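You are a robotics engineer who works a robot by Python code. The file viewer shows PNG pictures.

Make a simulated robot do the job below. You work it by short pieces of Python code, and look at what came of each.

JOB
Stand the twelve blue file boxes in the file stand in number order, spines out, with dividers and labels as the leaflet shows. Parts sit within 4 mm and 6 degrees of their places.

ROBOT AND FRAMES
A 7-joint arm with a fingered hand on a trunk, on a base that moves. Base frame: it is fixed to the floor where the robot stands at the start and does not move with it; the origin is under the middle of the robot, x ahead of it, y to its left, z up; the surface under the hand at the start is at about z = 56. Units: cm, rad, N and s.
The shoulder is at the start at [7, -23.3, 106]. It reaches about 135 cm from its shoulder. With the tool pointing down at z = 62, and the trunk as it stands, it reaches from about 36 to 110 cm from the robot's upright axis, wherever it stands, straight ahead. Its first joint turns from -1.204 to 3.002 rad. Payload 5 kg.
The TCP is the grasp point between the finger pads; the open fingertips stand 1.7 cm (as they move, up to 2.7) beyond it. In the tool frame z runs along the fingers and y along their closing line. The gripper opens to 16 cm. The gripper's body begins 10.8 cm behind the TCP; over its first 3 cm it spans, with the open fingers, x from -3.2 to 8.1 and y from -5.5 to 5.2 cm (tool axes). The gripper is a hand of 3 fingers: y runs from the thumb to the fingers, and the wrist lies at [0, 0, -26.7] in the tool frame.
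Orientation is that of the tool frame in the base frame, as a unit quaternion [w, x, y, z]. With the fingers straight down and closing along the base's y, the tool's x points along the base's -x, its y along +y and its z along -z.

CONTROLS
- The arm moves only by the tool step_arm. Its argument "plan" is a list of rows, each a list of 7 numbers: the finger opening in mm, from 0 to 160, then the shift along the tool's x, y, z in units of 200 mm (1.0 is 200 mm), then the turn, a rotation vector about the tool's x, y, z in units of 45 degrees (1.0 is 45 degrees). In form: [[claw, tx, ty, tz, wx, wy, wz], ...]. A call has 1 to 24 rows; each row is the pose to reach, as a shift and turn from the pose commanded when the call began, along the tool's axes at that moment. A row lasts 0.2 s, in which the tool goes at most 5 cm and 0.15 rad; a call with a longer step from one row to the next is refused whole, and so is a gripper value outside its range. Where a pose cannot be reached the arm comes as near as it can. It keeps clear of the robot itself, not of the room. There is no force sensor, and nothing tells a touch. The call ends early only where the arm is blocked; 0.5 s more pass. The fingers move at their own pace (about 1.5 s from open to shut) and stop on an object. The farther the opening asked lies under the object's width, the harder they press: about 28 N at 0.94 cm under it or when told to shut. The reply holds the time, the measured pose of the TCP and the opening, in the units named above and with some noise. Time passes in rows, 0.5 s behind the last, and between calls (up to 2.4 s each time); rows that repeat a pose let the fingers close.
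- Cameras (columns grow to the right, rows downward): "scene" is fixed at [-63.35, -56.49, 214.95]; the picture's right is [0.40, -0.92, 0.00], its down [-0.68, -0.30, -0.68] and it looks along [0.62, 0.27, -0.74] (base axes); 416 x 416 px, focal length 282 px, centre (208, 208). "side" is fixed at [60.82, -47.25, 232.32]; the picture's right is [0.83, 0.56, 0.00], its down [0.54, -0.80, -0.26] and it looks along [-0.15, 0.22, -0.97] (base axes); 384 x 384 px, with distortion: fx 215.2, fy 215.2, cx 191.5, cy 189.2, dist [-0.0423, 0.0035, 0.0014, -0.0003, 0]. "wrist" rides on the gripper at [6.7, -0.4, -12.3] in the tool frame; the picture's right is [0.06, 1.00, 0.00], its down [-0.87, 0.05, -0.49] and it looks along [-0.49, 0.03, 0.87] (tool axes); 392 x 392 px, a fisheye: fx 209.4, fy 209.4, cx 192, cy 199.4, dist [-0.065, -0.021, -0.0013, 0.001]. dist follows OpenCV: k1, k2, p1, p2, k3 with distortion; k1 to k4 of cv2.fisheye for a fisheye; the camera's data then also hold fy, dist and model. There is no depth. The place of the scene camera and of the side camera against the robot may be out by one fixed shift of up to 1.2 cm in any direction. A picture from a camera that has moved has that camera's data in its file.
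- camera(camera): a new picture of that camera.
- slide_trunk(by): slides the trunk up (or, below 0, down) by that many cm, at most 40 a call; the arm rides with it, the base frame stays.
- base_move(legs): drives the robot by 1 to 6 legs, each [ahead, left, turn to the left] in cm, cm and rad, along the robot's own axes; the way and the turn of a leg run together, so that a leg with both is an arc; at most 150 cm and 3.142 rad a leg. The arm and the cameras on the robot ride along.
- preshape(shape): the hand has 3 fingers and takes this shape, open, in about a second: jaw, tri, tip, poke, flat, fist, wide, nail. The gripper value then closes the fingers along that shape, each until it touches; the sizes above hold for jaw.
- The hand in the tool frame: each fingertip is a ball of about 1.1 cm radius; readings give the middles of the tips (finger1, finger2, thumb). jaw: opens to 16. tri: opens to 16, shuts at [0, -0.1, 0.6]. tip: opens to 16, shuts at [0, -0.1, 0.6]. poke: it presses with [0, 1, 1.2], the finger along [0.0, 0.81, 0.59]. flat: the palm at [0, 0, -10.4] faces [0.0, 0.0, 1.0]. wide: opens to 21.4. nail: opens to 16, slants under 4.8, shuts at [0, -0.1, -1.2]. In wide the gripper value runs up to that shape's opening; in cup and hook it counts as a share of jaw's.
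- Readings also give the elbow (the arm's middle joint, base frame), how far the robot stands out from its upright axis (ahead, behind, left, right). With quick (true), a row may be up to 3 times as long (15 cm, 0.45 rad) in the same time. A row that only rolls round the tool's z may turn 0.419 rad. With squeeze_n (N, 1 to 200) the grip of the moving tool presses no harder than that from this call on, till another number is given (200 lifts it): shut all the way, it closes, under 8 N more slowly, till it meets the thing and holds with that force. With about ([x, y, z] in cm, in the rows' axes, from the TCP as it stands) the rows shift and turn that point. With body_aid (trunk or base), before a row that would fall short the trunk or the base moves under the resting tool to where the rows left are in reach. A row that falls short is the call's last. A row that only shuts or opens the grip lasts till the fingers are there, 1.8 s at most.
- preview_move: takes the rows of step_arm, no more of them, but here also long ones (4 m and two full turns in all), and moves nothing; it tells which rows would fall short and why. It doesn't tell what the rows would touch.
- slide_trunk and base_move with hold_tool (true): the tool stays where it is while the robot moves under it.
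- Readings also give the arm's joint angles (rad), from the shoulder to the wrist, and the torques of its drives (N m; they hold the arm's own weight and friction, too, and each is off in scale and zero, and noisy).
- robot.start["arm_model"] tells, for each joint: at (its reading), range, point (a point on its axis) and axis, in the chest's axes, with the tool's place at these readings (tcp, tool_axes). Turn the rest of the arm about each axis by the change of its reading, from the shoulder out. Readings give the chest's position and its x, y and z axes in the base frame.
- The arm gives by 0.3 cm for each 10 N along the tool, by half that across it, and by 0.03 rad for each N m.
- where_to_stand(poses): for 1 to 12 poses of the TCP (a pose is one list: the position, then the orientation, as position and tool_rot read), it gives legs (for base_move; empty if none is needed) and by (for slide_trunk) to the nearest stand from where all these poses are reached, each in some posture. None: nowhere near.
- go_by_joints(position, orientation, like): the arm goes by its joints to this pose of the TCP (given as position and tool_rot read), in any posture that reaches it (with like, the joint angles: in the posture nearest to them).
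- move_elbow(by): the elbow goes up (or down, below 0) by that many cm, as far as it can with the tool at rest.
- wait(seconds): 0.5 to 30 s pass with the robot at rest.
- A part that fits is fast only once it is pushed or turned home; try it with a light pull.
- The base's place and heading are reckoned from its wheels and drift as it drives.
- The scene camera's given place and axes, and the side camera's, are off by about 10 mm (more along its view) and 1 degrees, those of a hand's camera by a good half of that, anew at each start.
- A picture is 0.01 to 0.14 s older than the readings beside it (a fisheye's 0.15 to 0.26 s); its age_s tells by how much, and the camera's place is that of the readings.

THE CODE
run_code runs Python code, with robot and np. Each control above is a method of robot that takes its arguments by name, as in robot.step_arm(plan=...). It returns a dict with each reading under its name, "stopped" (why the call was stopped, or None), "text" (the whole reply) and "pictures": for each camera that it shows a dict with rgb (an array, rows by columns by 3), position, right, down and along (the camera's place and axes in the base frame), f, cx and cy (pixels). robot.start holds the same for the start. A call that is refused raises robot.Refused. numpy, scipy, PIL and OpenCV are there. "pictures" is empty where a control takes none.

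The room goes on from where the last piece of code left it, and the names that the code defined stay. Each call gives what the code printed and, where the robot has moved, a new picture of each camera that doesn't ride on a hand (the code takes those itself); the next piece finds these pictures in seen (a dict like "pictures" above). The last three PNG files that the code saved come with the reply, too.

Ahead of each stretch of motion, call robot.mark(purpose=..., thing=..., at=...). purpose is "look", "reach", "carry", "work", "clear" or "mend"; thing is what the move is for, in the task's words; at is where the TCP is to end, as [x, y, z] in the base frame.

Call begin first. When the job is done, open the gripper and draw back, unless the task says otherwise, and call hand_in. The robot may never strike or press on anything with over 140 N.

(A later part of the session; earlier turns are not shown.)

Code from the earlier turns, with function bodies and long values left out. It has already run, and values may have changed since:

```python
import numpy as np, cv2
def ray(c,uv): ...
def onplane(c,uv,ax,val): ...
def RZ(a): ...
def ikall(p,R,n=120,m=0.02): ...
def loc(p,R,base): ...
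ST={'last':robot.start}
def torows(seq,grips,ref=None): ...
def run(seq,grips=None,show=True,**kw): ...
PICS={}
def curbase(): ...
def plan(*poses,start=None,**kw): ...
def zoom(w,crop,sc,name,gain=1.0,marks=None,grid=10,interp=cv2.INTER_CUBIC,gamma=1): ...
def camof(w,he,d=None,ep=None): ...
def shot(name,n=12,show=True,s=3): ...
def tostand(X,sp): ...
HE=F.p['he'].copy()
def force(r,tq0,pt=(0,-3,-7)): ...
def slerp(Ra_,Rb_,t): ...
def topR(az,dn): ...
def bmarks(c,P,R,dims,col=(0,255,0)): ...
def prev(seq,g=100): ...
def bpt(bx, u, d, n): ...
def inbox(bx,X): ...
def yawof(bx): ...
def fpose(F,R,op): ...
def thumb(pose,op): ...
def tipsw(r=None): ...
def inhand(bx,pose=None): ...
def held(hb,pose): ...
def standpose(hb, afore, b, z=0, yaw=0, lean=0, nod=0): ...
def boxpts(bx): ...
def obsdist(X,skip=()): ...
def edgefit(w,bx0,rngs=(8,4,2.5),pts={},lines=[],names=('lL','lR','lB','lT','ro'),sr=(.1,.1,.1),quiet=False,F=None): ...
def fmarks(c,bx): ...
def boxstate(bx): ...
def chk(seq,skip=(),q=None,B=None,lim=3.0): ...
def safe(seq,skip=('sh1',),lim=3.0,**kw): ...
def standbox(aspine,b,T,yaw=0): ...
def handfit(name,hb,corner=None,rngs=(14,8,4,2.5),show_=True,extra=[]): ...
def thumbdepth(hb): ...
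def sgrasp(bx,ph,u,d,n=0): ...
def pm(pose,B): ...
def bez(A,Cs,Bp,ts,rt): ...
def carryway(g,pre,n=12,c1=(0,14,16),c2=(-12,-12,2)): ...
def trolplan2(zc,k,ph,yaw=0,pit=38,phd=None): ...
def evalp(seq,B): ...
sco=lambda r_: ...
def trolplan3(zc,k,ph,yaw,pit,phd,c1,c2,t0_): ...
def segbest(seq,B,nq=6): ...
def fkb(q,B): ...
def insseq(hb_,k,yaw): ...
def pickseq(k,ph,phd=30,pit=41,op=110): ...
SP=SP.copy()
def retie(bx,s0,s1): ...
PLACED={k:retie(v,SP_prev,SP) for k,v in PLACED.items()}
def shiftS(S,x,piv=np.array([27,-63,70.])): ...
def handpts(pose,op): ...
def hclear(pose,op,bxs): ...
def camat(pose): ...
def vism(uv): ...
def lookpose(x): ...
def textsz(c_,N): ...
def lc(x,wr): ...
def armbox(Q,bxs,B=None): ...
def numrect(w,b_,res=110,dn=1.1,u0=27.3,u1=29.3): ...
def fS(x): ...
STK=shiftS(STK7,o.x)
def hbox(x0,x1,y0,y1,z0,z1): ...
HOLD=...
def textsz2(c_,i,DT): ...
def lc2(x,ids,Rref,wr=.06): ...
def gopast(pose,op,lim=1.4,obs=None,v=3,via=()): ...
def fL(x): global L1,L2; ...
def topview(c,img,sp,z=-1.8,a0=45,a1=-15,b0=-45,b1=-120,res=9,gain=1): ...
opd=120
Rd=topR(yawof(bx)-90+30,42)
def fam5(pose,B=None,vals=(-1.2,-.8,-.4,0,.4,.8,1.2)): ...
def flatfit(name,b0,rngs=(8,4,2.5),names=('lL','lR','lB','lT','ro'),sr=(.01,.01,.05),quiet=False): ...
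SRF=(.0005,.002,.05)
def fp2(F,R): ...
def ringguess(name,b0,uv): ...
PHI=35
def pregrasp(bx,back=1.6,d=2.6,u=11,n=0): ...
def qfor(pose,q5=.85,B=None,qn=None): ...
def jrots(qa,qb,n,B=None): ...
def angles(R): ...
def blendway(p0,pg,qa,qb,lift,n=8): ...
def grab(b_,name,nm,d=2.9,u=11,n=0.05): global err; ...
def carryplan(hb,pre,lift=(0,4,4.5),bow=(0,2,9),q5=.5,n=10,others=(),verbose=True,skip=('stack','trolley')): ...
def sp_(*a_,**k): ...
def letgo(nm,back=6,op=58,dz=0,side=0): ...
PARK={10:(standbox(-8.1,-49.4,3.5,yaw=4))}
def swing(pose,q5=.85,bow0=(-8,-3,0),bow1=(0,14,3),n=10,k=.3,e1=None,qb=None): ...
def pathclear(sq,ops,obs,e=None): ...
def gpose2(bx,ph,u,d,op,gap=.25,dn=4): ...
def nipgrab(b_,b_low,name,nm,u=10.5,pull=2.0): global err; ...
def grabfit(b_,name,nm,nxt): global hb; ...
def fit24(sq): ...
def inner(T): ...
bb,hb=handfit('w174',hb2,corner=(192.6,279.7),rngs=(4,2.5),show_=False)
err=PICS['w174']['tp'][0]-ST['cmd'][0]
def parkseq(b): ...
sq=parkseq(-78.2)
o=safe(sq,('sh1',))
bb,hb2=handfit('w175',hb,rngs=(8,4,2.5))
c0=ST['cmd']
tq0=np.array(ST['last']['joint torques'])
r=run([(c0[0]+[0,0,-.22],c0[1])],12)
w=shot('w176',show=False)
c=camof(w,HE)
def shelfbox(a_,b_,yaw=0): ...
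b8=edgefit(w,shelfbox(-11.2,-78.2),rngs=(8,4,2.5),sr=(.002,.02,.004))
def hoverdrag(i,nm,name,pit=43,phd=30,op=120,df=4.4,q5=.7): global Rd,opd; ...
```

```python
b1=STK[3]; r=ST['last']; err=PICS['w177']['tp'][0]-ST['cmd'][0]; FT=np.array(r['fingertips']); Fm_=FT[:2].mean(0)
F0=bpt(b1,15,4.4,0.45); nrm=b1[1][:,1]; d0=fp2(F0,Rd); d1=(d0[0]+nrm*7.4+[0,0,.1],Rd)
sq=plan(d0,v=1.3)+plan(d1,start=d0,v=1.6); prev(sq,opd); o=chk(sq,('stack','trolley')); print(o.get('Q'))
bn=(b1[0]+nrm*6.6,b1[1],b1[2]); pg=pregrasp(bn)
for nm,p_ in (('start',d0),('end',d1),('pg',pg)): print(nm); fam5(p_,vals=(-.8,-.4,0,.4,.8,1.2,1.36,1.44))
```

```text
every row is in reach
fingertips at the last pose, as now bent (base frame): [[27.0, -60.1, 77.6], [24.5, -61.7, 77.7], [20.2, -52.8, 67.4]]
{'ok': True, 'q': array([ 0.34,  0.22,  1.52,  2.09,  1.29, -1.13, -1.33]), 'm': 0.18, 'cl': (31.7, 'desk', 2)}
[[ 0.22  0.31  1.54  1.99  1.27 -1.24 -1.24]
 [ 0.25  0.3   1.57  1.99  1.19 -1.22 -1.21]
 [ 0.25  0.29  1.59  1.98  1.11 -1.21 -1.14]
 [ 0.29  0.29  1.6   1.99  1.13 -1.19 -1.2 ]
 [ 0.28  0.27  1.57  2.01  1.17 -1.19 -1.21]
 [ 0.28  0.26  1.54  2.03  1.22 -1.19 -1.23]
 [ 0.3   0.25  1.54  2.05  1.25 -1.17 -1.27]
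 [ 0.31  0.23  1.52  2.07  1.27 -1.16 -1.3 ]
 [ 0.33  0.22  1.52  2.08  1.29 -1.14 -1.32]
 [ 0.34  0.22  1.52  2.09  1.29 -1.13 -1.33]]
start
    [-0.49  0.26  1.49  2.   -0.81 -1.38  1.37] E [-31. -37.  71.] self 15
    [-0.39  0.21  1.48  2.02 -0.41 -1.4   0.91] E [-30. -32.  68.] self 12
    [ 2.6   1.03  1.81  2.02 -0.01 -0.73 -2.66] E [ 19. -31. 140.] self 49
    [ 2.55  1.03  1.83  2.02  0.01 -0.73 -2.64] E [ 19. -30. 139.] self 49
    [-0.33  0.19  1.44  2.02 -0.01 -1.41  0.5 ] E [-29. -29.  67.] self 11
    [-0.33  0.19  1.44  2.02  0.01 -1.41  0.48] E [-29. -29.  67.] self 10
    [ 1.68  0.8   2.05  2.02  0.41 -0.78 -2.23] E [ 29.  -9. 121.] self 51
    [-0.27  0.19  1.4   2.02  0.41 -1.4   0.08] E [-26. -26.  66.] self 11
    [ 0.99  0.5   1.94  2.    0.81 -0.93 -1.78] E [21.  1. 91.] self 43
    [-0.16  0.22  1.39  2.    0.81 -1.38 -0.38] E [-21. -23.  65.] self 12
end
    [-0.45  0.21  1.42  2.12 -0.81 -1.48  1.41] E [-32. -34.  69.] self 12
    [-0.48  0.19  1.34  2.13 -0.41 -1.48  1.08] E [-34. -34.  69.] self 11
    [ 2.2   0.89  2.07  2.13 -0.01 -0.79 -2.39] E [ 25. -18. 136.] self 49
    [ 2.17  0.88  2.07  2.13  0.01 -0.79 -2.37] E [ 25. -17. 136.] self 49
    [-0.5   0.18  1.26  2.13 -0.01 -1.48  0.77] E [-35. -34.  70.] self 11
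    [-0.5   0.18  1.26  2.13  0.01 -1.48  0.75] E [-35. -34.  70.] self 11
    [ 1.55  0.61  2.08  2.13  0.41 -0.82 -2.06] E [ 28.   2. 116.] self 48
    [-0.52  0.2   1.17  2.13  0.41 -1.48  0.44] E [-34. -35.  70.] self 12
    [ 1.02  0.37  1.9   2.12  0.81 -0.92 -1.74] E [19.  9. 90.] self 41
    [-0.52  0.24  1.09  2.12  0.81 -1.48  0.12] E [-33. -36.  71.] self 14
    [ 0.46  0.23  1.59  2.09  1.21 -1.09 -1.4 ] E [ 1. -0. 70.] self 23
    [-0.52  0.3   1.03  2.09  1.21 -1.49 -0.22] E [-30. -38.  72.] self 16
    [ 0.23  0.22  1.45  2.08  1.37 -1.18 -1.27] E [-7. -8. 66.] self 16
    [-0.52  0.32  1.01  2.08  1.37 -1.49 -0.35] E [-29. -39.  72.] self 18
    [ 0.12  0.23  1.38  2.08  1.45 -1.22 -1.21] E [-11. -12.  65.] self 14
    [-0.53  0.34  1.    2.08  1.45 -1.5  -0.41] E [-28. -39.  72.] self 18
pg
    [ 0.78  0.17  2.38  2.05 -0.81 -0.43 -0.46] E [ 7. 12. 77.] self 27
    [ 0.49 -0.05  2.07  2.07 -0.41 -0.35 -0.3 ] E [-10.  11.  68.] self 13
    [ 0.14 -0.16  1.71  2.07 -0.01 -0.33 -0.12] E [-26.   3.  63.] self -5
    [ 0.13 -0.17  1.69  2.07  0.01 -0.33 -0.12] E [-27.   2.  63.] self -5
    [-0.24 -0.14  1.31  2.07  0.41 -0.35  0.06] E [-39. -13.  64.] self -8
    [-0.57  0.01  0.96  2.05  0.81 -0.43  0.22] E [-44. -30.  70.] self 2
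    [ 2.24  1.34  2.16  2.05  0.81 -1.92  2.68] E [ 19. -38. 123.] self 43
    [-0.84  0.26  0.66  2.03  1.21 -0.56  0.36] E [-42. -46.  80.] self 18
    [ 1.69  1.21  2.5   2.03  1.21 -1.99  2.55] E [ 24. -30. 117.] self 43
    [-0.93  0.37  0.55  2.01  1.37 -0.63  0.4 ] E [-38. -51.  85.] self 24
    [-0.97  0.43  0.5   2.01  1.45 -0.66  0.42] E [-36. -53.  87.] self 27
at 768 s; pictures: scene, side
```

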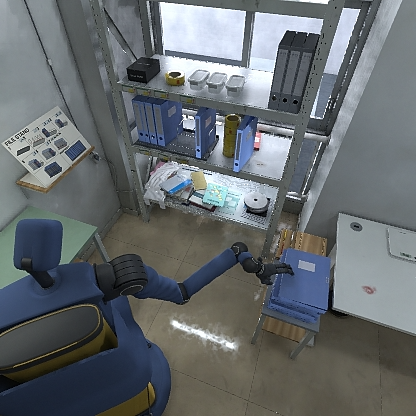

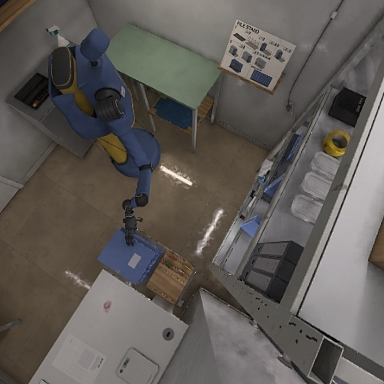

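```python
def dodrag(i,nm,name0,name,dist,df=4.4,h=.45):
    global err,FT,Fm_
    b1=STK[i]; r=ST['last']; err=PICS[name0]['tp'][0]-ST['cmd'][0]; FT=np.array(r['fingertips']); Fm_=FT[:2].mean(0); nrm=b1[1][:,1]; tq0=np.array(r['joint torques'])
    d0=fp2(bpt(b1,15,df,h),Rd); d1=(d0[0]+nrm*dist+[0,0,.1],Rd); s0=plan(d0,v=1.3); s1=plan(d1,start=d0,v=1.6); o=chk(s0+s1,('stack','trolley'))
    cl=hclear((d0[0]+err+[0,0,.3],Rd),opd,[STK[j] for j in STK if j>i]+HOLD); print('thumb clear',cl); assert cl>.4
    robot.mark(purpose='work',thing='file box %s (draw it out of the pile)'%nm,at=[float(x) for x in d1[0]])
    r=run(s0+s1); print(force(r,tq0,Fm_)[0],(np.array(r['fingertips'])-FT).tolist()); w=shot(name,show=False); c=camof(w,HE)
    bn=flatfit(name,(b1[0]+nrm*(dist-1),b1[1],b1[2]),rngs=(14,8,4,2.5),sr=SRF)
    if i+1 in STK: bl=flatfit(name,STK[i+1],rngs=(3,2),names=('lL','lB','ro'),sr=SRF); print('overhang',inbox(bl,bpt(bn,11,0,0)))
    print('moved',inbox(b1,bpt(bn,11,0,0)),inbox(bn,tipsw()).tolist())
    zoom(w,(0,0,392,392),3,'z1.png',marks=fmarks(c,bn)+bmarks(c,*bn)+(fmarks(c,STK[i+1]) if i+1 in STK else []),gain=1.2,grid=20); return bn
bn=dodrag(3,'A-11','w177','w178',7.4)
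```

```text
{'ok': True, 'q': array([ 0.34,  0.22,  1.52,  2.09,  1.29, -1.13, -1.33]), 'm': 0.18, 'cl': (31.7, 'desk', 2)}
thumb clear 1.2
t 770.2 stop None pos [22.65, -56.53, 73.21] open 12.07 q [0.489, 0.225, 1.599, 2.131, 1.244, -1.086, -1.473] elbow [1.86, 0.13, 70.32] base [-48.7, 4.09, 0.815] chest [-48.33, 3.7, 118.07]
  err [-0.7   0.08  0.33] [-0.13  0.18 -0.27]
[ 1.7 22.6 -0.3] [[-0.010000000000000009, 0.08999999999999986, -0.040000000000000036], [-0.010000000000000009, 0.08000000000000007, 0.0], [0.0, 0.0, 0.0]]
d(u,v,n) [ 0.08 -1.04 -0.02] rot(u,v,n) [ 0.01 -0.1  -0.65] sd deg [0.03 0.09 0.17] {'lL': (20, 0.6), 'lR': (20, 0.6), 'lB': (8, 0.4), 'lT': (8, -0.2), 'ro': (24, 0.2)}
  spine@11 [ 21.64 -58.82  75.3 ] yaw 3.7 n [0.01 0.   1.  ]
d(u,v,n) [ 0.09  0.12 -0.22] rot(u,v,n) [ 0.   -0.   -0.35] sd deg [0.03 0.11 0.83] {'lL': (2, 0.0), 'lB': (7, 0.0), 'ro': (15, 0.1)}
  spine@11 [ 22.77 -61.53  71.55] yaw 2.5 n [0. 0. 1.]
overhang [10.  -2.8  3.7]
moved [11.1 -5.4 -0. ] [[16.1, 1.6, 0.9], [13.5, 3.1, 0.9], [9.9, -6.1, -9.4]]
at 770 s; pictures: scene, side, z1.png
```

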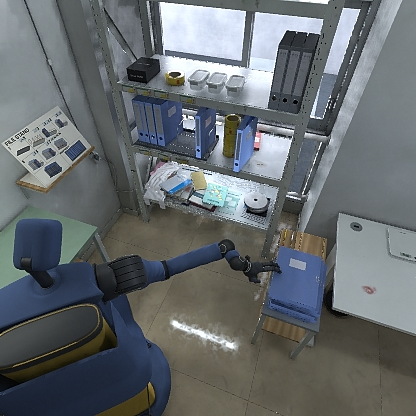

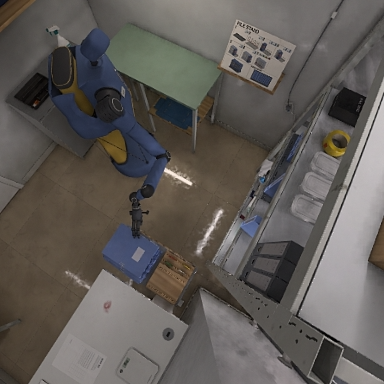

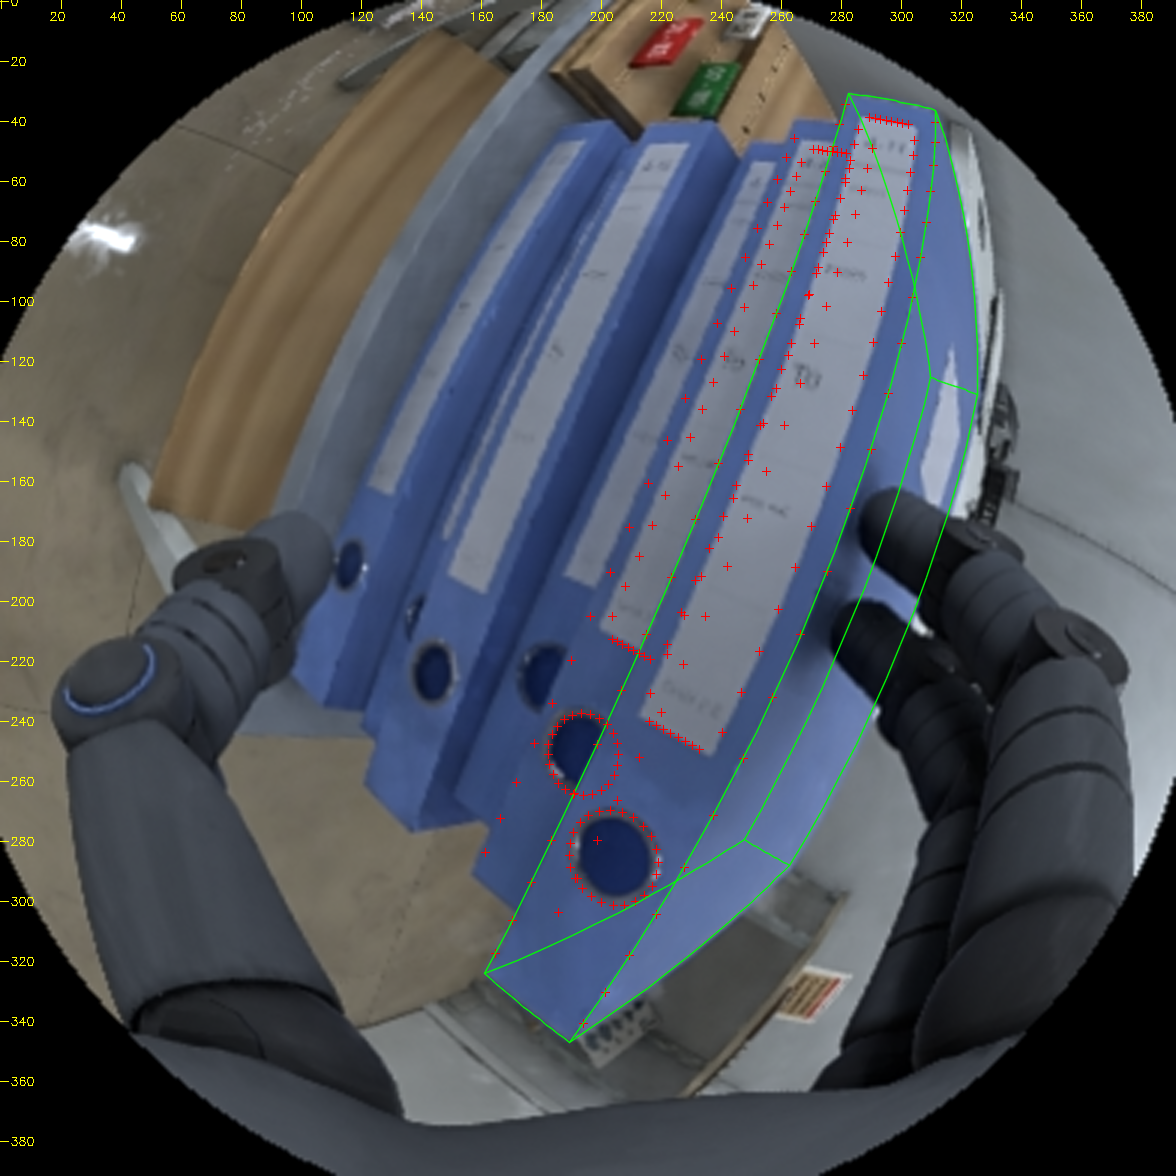

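```python
c0=ST['cmd']; sq=[(c0[0]+nrm*.3+[0,0,-.22],c0[1]),(c0[0]+nrm*1.0+[0,0,-.22],c0[1]),(c0[0]+nrm*1.6+[0,0,-.2],c0[1])]; safe(sq,('stack','trolley'))
r=run(sq); print((np.array(r['fingertips'])-FT).tolist()); w=shot('w179',show=False); c=camof(w,HE)
bm=flatfit('w179',(bn[0]+nrm*1.2,bn[1],bn[2]),rngs=(10,5,2.5),sr=SRF); print('overhang',inbox(STK[4],bpt(bm,11,0,0)), inbox(bm,tipsw()).tolist())
zoom(w,(130,10,350,370),3.3,'z1.png',marks=fmarks(c,bm)+bmarks(c,*bm),gain=1.2,grid=20)
```

```text
{'ok': True, 'q': array([ 0.52,  0.21,  1.61,  2.12,  1.19, -1.06, -1.44]), 'm': 0.28, 'cl': (32.7, 'green', 2)}
t 771.3 stop None pos [22.6, -54.96, 73.02] open 11.97 q [0.567, 0.208, 1.628, 2.159, 1.199, -1.052, -1.515] elbow [3.83, 3.24, 72.17] base [-48.7, 4.1, 0.815] chest [-48.32, 3.73, 118.03]
  err [-0.63  0.06  0.34] [-0.21 -0.07 -0.16]
[[-0.010000000000000009, 0.08999999999999986, -0.040000000000000036], [-0.010000000000000009, 0.08000000000000007, 0.0], [0.0, 0.0, 0.0]]
d(u,v,n) [-0.13  0.13 -0.02] rot(u,v,n) [ 0.   -0.09  0.25] sd deg [0.03 0.09 0.18] {'lL': (20, 0.6), 'lR': (20, 0.5), 'lB': (8, 0.5), 'lT': (8, -0.1), 'ro': (24, 0.3)}
  spine@11 [ 21.4  -57.5   75.28] yaw 4.0 n [0. 0. 1.]
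overhang [ 9.9 -4.2  3.5] [[16.3, 1.4, 0.8], [13.7, 2.9, 0.8], [10.1, -6.3, -9.6]]
at 771 s; pictures: scene, side, z1.png
```

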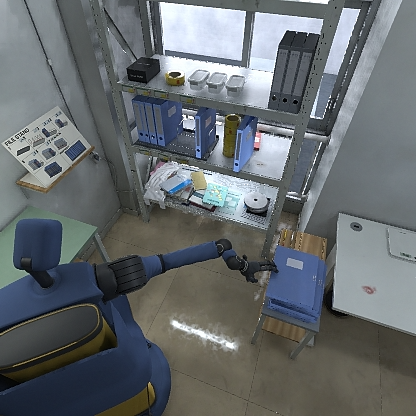

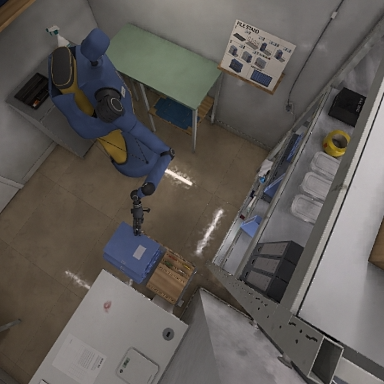

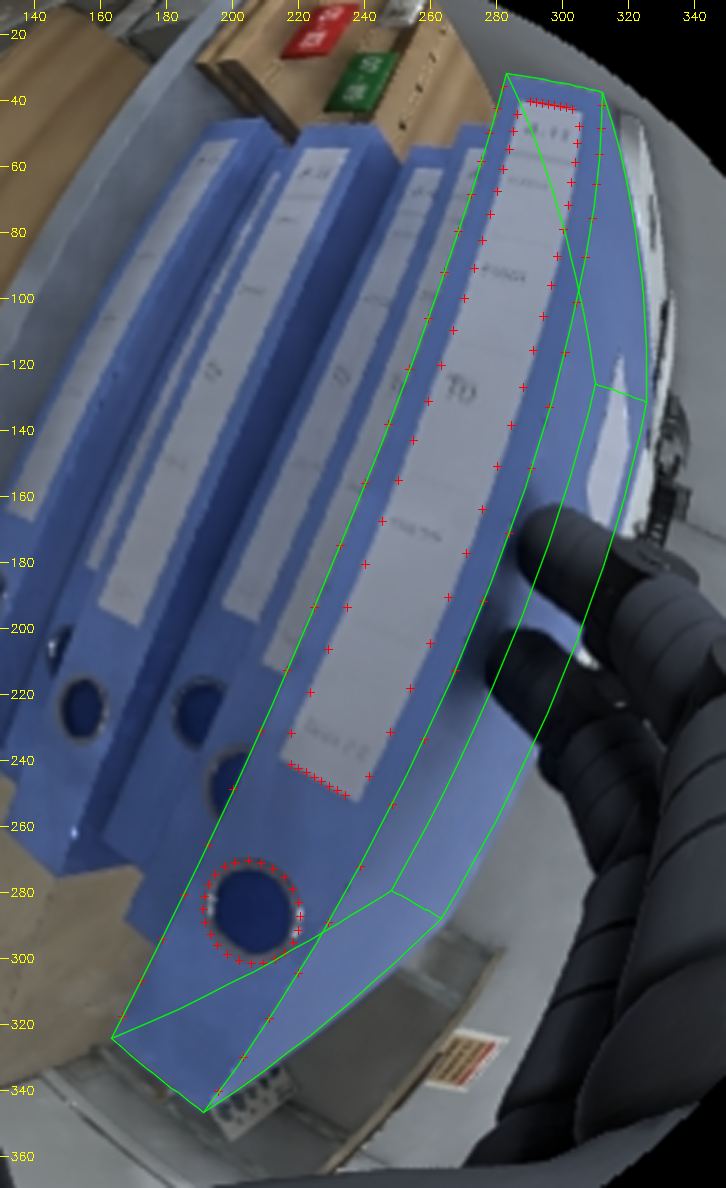

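```python
STK[3]=bm; pg=pregrasp(bm); qa=np.array(ST['last']['joint angles']); err=np.array([-.6,.05,.1]); p0=(ST['cmd'][0]+err,ST['cmd'][1]); obs=list(STK.values())+HOLD
def qall(pose,q5):
    Q=ikall(*loc(*pose,curbase()),n=200,m=.03); Q=Q[(Q[:,1]<.9)&(np.abs(Q[:,6])<2.2)]; return Q[np.abs(Q[:,4]-q5).argmin()]
for q5 in (.95,-.6):
    qb=qall(pg,q5); J=jrots(qa,qb,6); print(qb,[(p_.round().tolist(),angles(R_).tolist()) for p_,R_ in J[1:-1:2]])
    for k_ in (.6,1):
        Wy=blendway(p0,pg,qa,qb,lambda t,dj:dj*[k_,k_*(dj[1]>0),0]+np.array([0,.3,1.3])*min(1,t/.12)*(1-t),n=10); sq=[(p_-err,R_) for p_,R_ in Wy]; ops=list(np.interp(np.arange(len(sq)),[0,1,len(sq)-1],[120,115,64]))
        o=chk(sq,('stack','trolley')); print(o['Q'][::3] if o['ok'] else None,[float(hclear(p_,g_,obs)) for p_,g_ in zip(Wy,ops)]); prev(sq,64)
```

```text
[-0.67  0.08  0.85  2.05  0.95 -0.47  0.26] [([22.0, -58.0, 77.0], [-65.0, 35.0, -5.0]), ([23.0, -61.0, 82.0], [-68.0, 16.0, -5.0]), ([23.0, -59.0, 79.0], [-59.0, 2.0, -2.0])]
{'ok': True, 'q': array([ 0.03, -0.17,  1.57,  2.07,  0.14, -0.32, -0.08]), 'm': 0.24, 'cl': (26.9, 'green', 3)}
[[ 0.53  0.15  1.59  2.14  1.05 -0.93 -1.3 ]
 [ 0.41 -0.01  1.54  2.1   0.71 -0.61 -0.82]
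 [ 0.23 -0.1   1.53  2.05  0.45 -0.38 -0.44]
 [ 0.03 -0.17  1.57  2.07  0.14 -0.32 -0.08]] [1.1, 1.6, 1.8, 1.9, 2.0, 2.1, 2.0, 1.9, 1.8, 1.6]
every row is in reach
fingertips at the last pose, as now bent (base frame): [[22.8, -57.6, 82.4], [20.4, -59.4, 82.4], [21.4, -58.4, 68.1]]
{'ok': True, 'q': array([ 0.03, -0.17,  1.57,  2.07,  0.14, -0.32, -0.08]), 'm': 0.24, 'cl': (27.4, 'green', 3)}
[[ 0.53  0.15  1.59  2.14  1.05 -0.94 -1.3 ]
 [ 0.4  -0.    1.53  2.09  0.73 -0.61 -0.82]
 [ 0.23 -0.09  1.51  2.04  0.46 -0.38 -0.45]
 [ 0.03 -0.17  1.57  2.07  0.14 -0.32 -0.08]] [1.1, 1.6, 1.8, 1.9, 2.0, 2.1, 2.0, 1.9, 1.8, 1.6]
every row is in reach
fingertips at the last pose, as now bent (base frame): [[22.8, -57.6, 82.4], [20.4, -59.4, 82.4], [21.4, -58.4, 68.1]]
[ 0.65  0.04  2.23  2.06 -0.6  -0.38 -0.38] [([19.0, -59.0, 73.0], [-64.0, 38.0, -7.0]), ([17.0, -64.0, 74.0], [-69.0, 23.0, -10.0]), ([19.0, -62.0, 75.0], [-59.0, 7.0, -5.0])]
{'ok': True, 'q': array([ 0.03, -0.17,  1.57,  2.07,  0.14, -0.32, -0.08]), 'm': 0.24, 'cl': (27.7, 'green', 3)}
[[ 0.54  0.18  1.6   2.15  1.13 -0.96 -1.41]
 [ 0.41  0.02  1.56  2.16  0.83 -0.74 -1.02]
 [ 0.24 -0.11  1.56  2.13  0.49 -0.54 -0.57]
 [ 0.03 -0.17  1.57  2.07  0.14 -0.32 -0.08]] [0.9, 1.3, 1.4, 1.5, 1.6, 1.6, 1.7, 1.7, 1.7, 1.6]
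every row is in reach
fingertips at the last pose, as now bent (base frame): [[22.8, -57.6, 82.4], [20.4, -59.4, 82.4], [21.4, -58.4, 68.1]]
{'ok': True, 'q': array([ 0.06, -0.17,  1.6 ,  2.07,  0.11, -0.32, -0.09]), 'm': 0.24, 'cl': (27.0, 'green', 4)}
[[ 0.54  0.17  1.61  2.16  1.13 -0.97 -1.42]
 [ 0.4  -0.    1.58  2.19  0.82 -0.76 -1.01]
 [ 0.24 -0.13  1.59  2.15  0.46 -0.55 -0.56]
 [ 0.06 -0.17  1.6   2.07  0.11 -0.32 -0.09]] [0.9, 1.2, 1.3, 1.5, 1.6, 1.6, 1.7, 1.7, 1.7, 1.6]
every row is in reach
fingertips at the last pose, as now bent (base frame): [[22.8, -57.6, 82.4], [20.4, -59.4, 82.4], [21.4, -58.4, 68.1]]
at 771 s; pictures: scene, side
```

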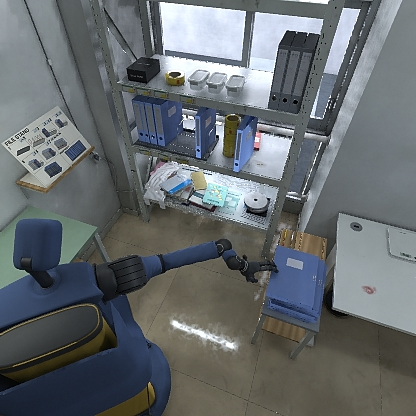

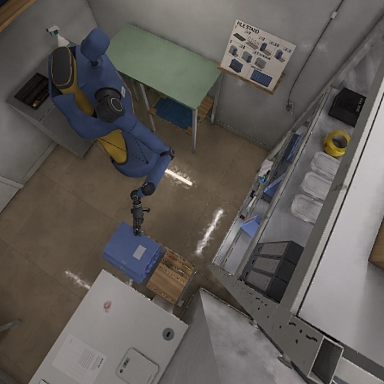

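```python
ts=np.linspace(0,1,8)[1:]; Wy=[(p0[0]+(pg[0]-p0[0])*t+np.array([0,.3,1.3])*(1-t),slerp(p0[1],pg[1],t)) for t in ts]; sq=[(p_-err,R_) for p_,R_ in Wy]; ops=list(np.interp(np.arange(len(sq)),[0,1,len(sq)-1],[120,112,62]))
o=chk(sq,('stack','trolley')); cl=[float(hclear(p_,g_,obs)) for p_,g_ in zip(Wy,ops)]; print(cl); assert min(cl)>.8
g=sgrasp(bm,PHI,11,2.9); hb_=inhand(bm,g); pre=standpose(hb_,-12.5,-87.7,1.4,nod=-4); g1=(g[0]+[0,4,4.5],g[1])
r_=robot.preview_move(plan=torows(sq+[g,g1]+bez(g1,[g1[0]+[5,8,14]],pre,np.linspace(0,1,9)[1:],lambda t:t),[60]*(len(sq)+10))); print(r_['text']); assert 'every row' in r_['text']
robot.mark(purpose='reach',thing='file box A-11',at=[float(x) for x in pg[0]])
run(sq,ops); w=shot('w180',show=False); c=camof(w,HE)
b_=flatfit('w180',bm,sr=SRF); bl=flatfit('w180',STK[4],sr=SRF); print(inbox(b_,tipsw()).tolist(),inbox(bl,bpt(b_,11,0,0)))
zoom(w,(0,0,392,392),2.5,'z1.png',marks=fmarks(c,b_)+fmarks(c,bl),gain=1.2,grid=20)
```

```text
{'ok': True, 'q': array([ 0.3 , -0.13,  1.85,  2.07, -0.15, -0.33, -0.21]), 'm': 0.27, 'cl': (25.4, 'green', 3)}
[1.6, 1.9, 2.0, 2.0, 1.9, 1.7, 1.5]
every row is in reach
fingertips at the last pose, as now bent (base frame): [[56.6, -33.5, 104.3], [58.4, -33.4, 101.9], [56.5, -19.2, 103.0]]
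t 773.4 stop None pos [21.03, -57.89, 75.44] open 5.73 q [0.215, -0.169, 1.765, 2.098, -0.058, -0.332, -0.162] elbow [-23.69, 4.99, 63.52] base [-48.7, 4.1, 0.815] chest [-48.41, 3.62, 118.09]
  err [-0.7   0.23  0.25] [ 0.27  0.19 -0.33]
d(u,v,n) [-0.1  -0.02 -0.09] rot(u,v,n) [-0.   -0.1   0.16] sd deg [0.03 0.06 0.15] {'lL': (20, 0.6), 'lR': (20, 0.6), 'lB': (8, 0.3), 'lT': (8, -0.2), 'ro': (24, 0.1)}
  spine@11 [ 21.31 -57.53  75.2 ] yaw 4.1 n [ 0. -0.  1.]
d(u,v,n) [ 0.11  0.56 -0.02] rot(u,v,n) [ 0.   -0.01 -0.69] sd deg [0.03 0.07 0.29] {'lL': (18, 0.5), 'lR': (20, 0.4), 'lB': (6, 1.2), 'lT': (8, -0.1), 'ro': (24, 0.2)}
  spine@11 [ 22.78 -61.1   71.75] yaw 2.2 n [ 0. -0.  1.]
[[12.4, 0.0, 2.4], [9.9, 1.7, 2.4], [10.9, 0.6, -5.4]] [ 9.7 -3.6  3.4]
at 773 s; pictures: scene, side, z1.png
```

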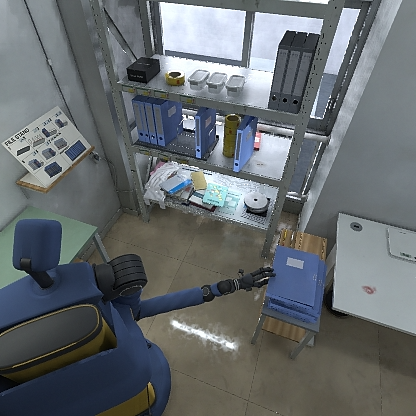

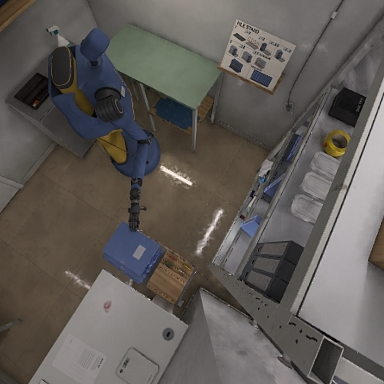

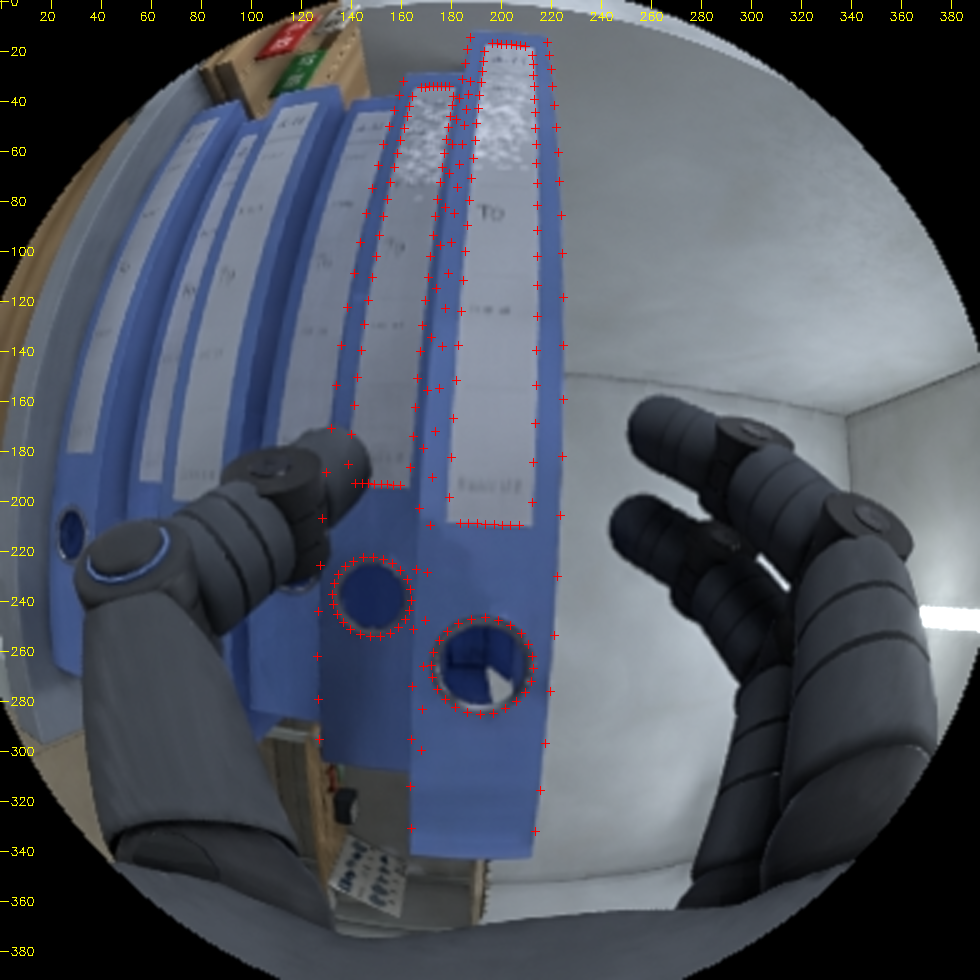

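```python
STK[4]=bl
def grabfit(b_,name,nm,nxt,d=2.9):
    global hb
    r=grab(b_,name,nm,d=d); w=shot(nxt,show=False); bb=edgefit(w,b_,sr=(.003,.05,.1)); hb=inhand(bb,w['tp']); print(inbox(bb,tipsw()).tolist()); assert 2.8<r['opening']<3.5 and thumbdepth(hb)>2.2; return bb
bb=grabfit(b_,'w180','A-11','w181',d=2.7); del STK[3]
err=np.array([-.6,.1,.2]); pre=standpose(hb,-13.5,-88,1.4,nod=-4)
sq,o,cl=carryplan(hb,pre,others=[STK[4],STK[5],PARK[8]],q5=.1); print(len(sq),armbox(o['Q'],list(STK.values()))); prev(sq[:24],12)
```

```text
{'ok': True, 'q': array([ 0.2 , -0.12,  1.78,  2.04, -0.08, -0.32, -0.14]), 'm': 0.27, 'cl': (29.5, 'green', 0)}
t 775.4 stop None pos [21.22, -59.84, 75.31] open 3.07 q [0.194, -0.141, 1.773, 2.07, -0.066, -0.335, -0.141] elbow [-23.22, 3.02, 63.08] base [-48.69, 4.09, 0.815] chest [-48.4, 3.58, 118.09]
  err [-0.62  0.14  0.26] [ 0.29  0.21 -0.56]
[[12.4, 1.9, 1.0], [9.9, 3.6, 1.0], [11.0, 2.7, -4.3]]
d(u,v,n) [-0.08 -0.16  0.1 ] rot(u,v,n) [-0.03  0.02  0.32] sd deg [0.18 0.06 0.13] {'lL': (20, 0.6), 'lR': (20, 0.6), 'lB': (8, 0.3), 'lT': (8, -0.2), 'ro': (24, 0.0)}
[[12.4, 1.8, 0.9], [9.9, 3.4, 0.9], [11.1, 2.5, -4.4]]
{'ok': True, 'q': array([ 0.42,  0.19,  1.48,  1.75, -0.82,  0.1 ,  1.57]), 'm': 0.25, 'cl': (25.6, 'green', 7)}
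0 [ 22. -59.  76.] [-51.   0.  -0.] ((10.7, 'desk'), 1.4) [ 0.21 -0.13  1.77  2.08 -0.07 -0.35 -0.16]
2 [ 22. -54.  82.] [-50.  -1.   2.] ((16.1, 'desk'), 7.0) [ 0.28 -0.15  1.73  2.2  -0.05 -0.43 -0.2 ]
4 [ 26. -52.  88.] [-48.  -6.  12.] ((19.0, 'desk'), 10.2) [ 0.32 -0.11  1.7   2.23 -0.1  -0.43 -0.05]
6 [ 29. -50.  93.] [-45. -11.  22.] ((21.5, 'desk'), 12.4) [ 0.36 -0.08  1.67  2.22 -0.15 -0.38  0.11]
8 [ 33. -47.  97.] [-41. -16.  32.] ((24.5, 'desk'), 14.4) [ 0.39 -0.05  1.64  2.21 -0.21 -0.33  0.28]
10 [ 36. -45.  99.] [-37. -21.  42.] ((23.9, 'postR'), 15.7) [ 0.4  -0.03  1.61  2.17 -0.27 -0.26  0.47]
12 [ 40. -42. 100.] [-33. -25.  51.] ((20.2, 'postR'), 16.7) [ 0.4  -0.    1.57  2.12 -0.33 -0.18  0.66]
14 [ 43. -40. 101.] [-27. -29.  59.] ((17.3, 'postR'), 20.1) [ 0.41  0.02  1.56  2.06 -0.42 -0.11  0.83]
16 [ 46. -37. 101.] [-21. -32.  67.] ((14.7, 'postR'), 23.9) [ 0.4   0.05  1.55  1.99 -0.51 -0.03  1.  ]
18 [ 49. -34. 101.] [-14. -35.  74.] ((13.7, 'postR'), 22.5) [ 0.4   0.09  1.53  1.92 -0.6   0.03  1.17]
20 [ 52. -31. 102.] [ -7. -37.  81.] ((8.8, 'sh1'), 16.9) [ 0.41  0.12  1.52  1.85 -0.69  0.07  1.33]
22 [ 55. -28. 102.] [  0. -38.  87.] ((4.9, 'sh1'), 11.1) [ 0.42  0.17  1.49  1.78 -0.77  0.09  1.49]
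24 [ 56. -27. 103.] [  5. -38.  90.] ((3.6, 'sh1'), 6.9) [ 0.42  0.19  1.48  1.75 -0.82  0.1   1.57]
25 20.2
every row is in reach
fingertips at the last pose, as now bent (base frame): [[55.1, -30.0, 104.1], [56.9, -29.9, 101.7], [55.6, -24.8, 102.7]]
at 775 s; pictures: scene, side
```

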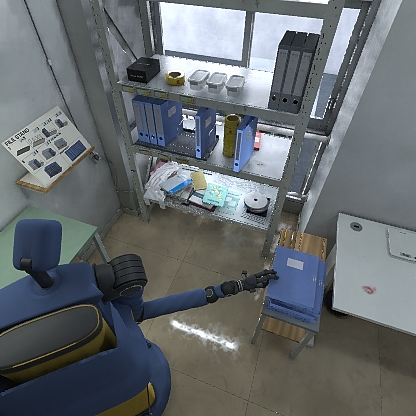

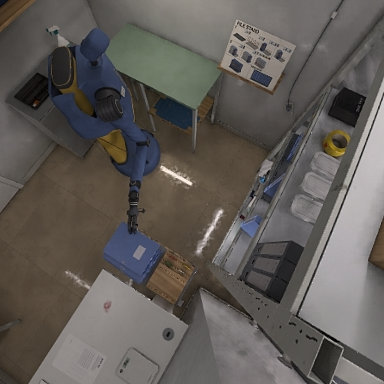

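```python
sq=fit24(sq); safe(sq,('stack','trolley','sh1'))
robot.mark(purpose='carry',thing='file box A-11 (to stand aside until its turn)',at=[float(x) for x in pre[0]])
run(sq,12); bb,hb2=handfit('w182',hb); print(thumbdepth(hb2))
```

```text
{'ok': True, 'q': array([ 0.42,  0.19,  1.48,  1.75, -0.82,  0.1 ,  1.57]), 'm': 0.25, 'cl': (25.6, 'green', 7)}
t 780.6 stop None pos [55.82, -26.5, 102.61] open 2.86 q [0.391, 0.175, 1.445, 1.799, -0.771, 0.089, 1.602] elbow [-2.82, -0.82, 67.84] base [-48.7, 4.1, 0.815] chest [-48.18, 3.76, 118.16]
  err [-0.39  0.24 -0.01] [ 0.17  0.53 -0.4 ]
d(u,v,n) [ 0.23 -0.08  0.13] rot(u,v,n) [ 0.12  1.05 -4.56] sd deg [0.32 0.06 0.13] {'lL': (20, -0.3), 'lR': (20, -0.4), 'lB': (8, -0.3), 'lT': (8, 0.2), 'ro': (24, -0.2)}
centre [-25.78 -88.01  15.53] fore-bottom [-14.08 -88.33  -0.69] spine-bottom [-38.08 -88.21  -0.24] yaw -0.3 lean -0.9 nod 1.1
inner corner pred [196.3 279.8]
2.4360549921485646
at 781 s; pictures: scene, side, z1.png, z2.png
```

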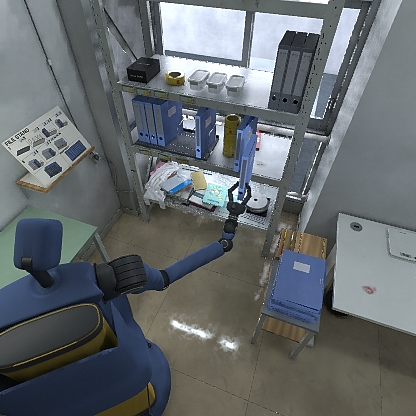

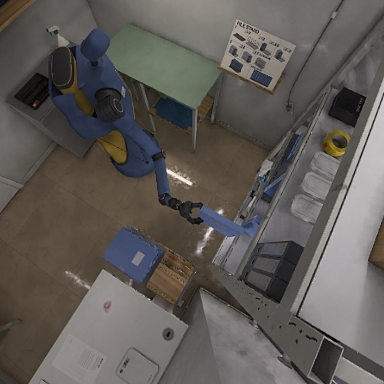

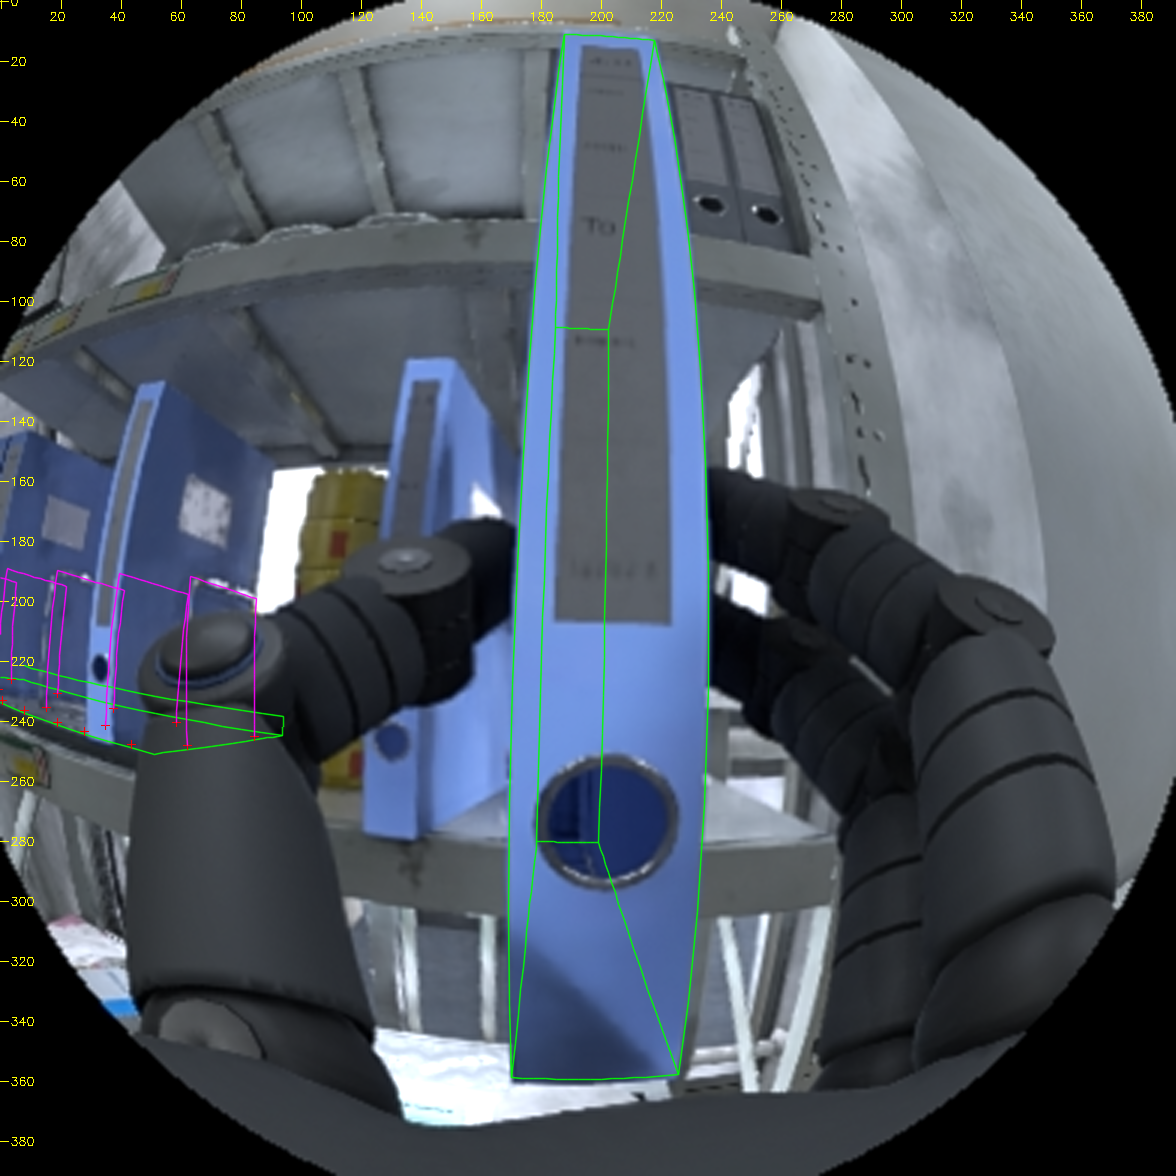

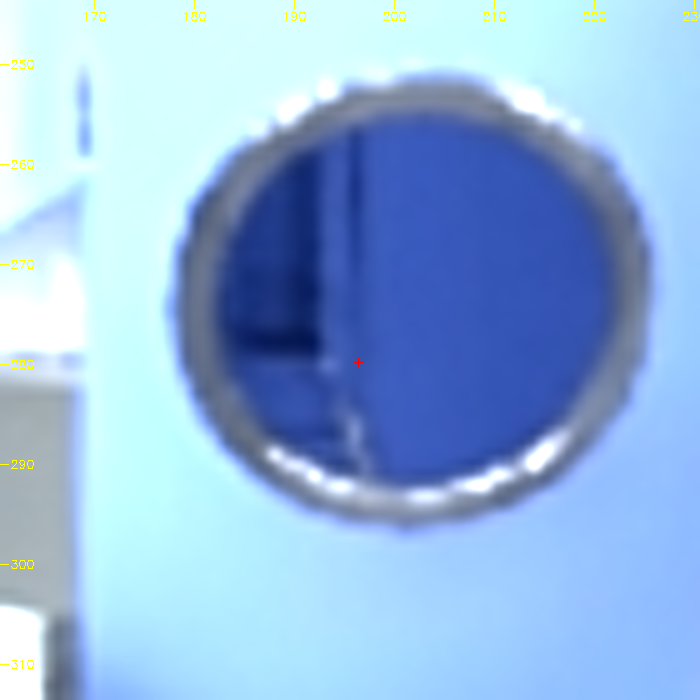

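```python
bb,hb=handfit('w182',hb2,corner=(192.6,279.6),rngs=(4,2.5),show_=False); err=PICS['w182']['tp'][0]-ST['cmd'][0]; print(err)
w=PICS['w182']; c=camof(w,HE); LB=tostand(onplane(c,[(139,279),(160,267.3),(168,262.8)],2,SP[2]-1.75),SP); print('lid foot',LB.round(1).tolist(),'post foot',tostand(onplane(c,[(277,279.5)],2,SP[2]-1.75),SP).round(1))
def parkseq(b):
    return plan(sp_(-5,b-.2,-.4,nod=0),sp_(8.5,b,-.7,nod=.3),sp_(12.8,b,-1.5,nod=.7),sp_(13,b,-2.3,nod=.8),v=3.5)
lidb=LB[0,1]+(LB[2,1]-LB[0,1])/(LB[2,0]-LB[0,0])*23.5; print('lid end b',lidb); assert lidb>-85.3
sq=parkseq(-87.8); o=safe(sq,('sh1',)); print(len(sq),o['Q'][-1],pathclear(sq,31,[PARK[8]],err))
robot.mark(purpose='carry',thing='file box A-11 (to stand aside until its turn)',at=[float(x) for x in sq[-1][0]])
r=run(sq,12); bb,hb2=handfit('w183',hb,rngs=(8,4,2.5))
```

```text
d(u,v,n) [0. 0. 0.] rot(u,v,n) [1.54 0.01 0.01] sd deg [0.13 0.05 0.09] {'lL': (20, -0.3), 'lR': (20, -0.3), 'lB': (8, -0.3), 'lT': (8, 0.2), 'ro': (24, -0.2)}
centre [-25.79 -87.69  15.53] fore-bottom [-14.09 -87.69  -0.7 ] spine-bottom [-38.08 -88.21  -0.24] yaw 1.3 lean -0.9 nod 1.1
[-0.42  0.19  0.  ]
lid foot [[-11.7, -79.3, -1.8], [1.5, -81.8, -1.8], [9.0, -83.2, -1.8]] post foot [[ -11.7 -106.    -1.8]]
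lid end b -83.75585147877842
{'ok': True, 'q': array([ 0.59,  0.55,  1.2 ,  0.98, -0.63,  0.37,  1.29]), 'm': 0.61, 'cl': (16.5, 'postR', 9)}
hand clear [22.1, 19.0, 15.8, 12.8, 9.9, 7.2, 5.0, 3.1, 1.4, 1.1]
10 [ 0.59  0.55  1.2   0.98 -0.63  0.37  1.29] 1.1
t 783.0 stop None pos [82.87, -24.57, 101.05] open 2.85 q [0.592, 0.517, 1.206, 1.042, -0.627, 0.34, 1.297] elbow [14.19, -8.41, 79.67] base [-48.7, 4.1, 0.815] chest [-48.13, 3.75, 118.18]
  err [-0.29  0.01  0.15] [-0.12 -0.   -0.14]
d(u,v,n) [ 0.02 -0.04 -0.07] rot(u,v,n) [ 0.13 -0.29  0.3 ] sd deg [0.33 0.06 0.13] {'lL': (20, -0.4), 'lR': (20, -0.4), 'lB': (8, -0.4), 'lT': (8, 0.2), 'ro': (24, -0.3)}
centre [  1.37 -87.93  14.02] fore-bottom [ 13.22 -87.89  -2.09] spine-bottom [-10.78 -87.89  -1.87] yaw 0.0 lean 0.1 nod 0.5
inner corner pred [191.5 278.8]
at 783 s; pictures: scene, side, z1.png, z2.png
```

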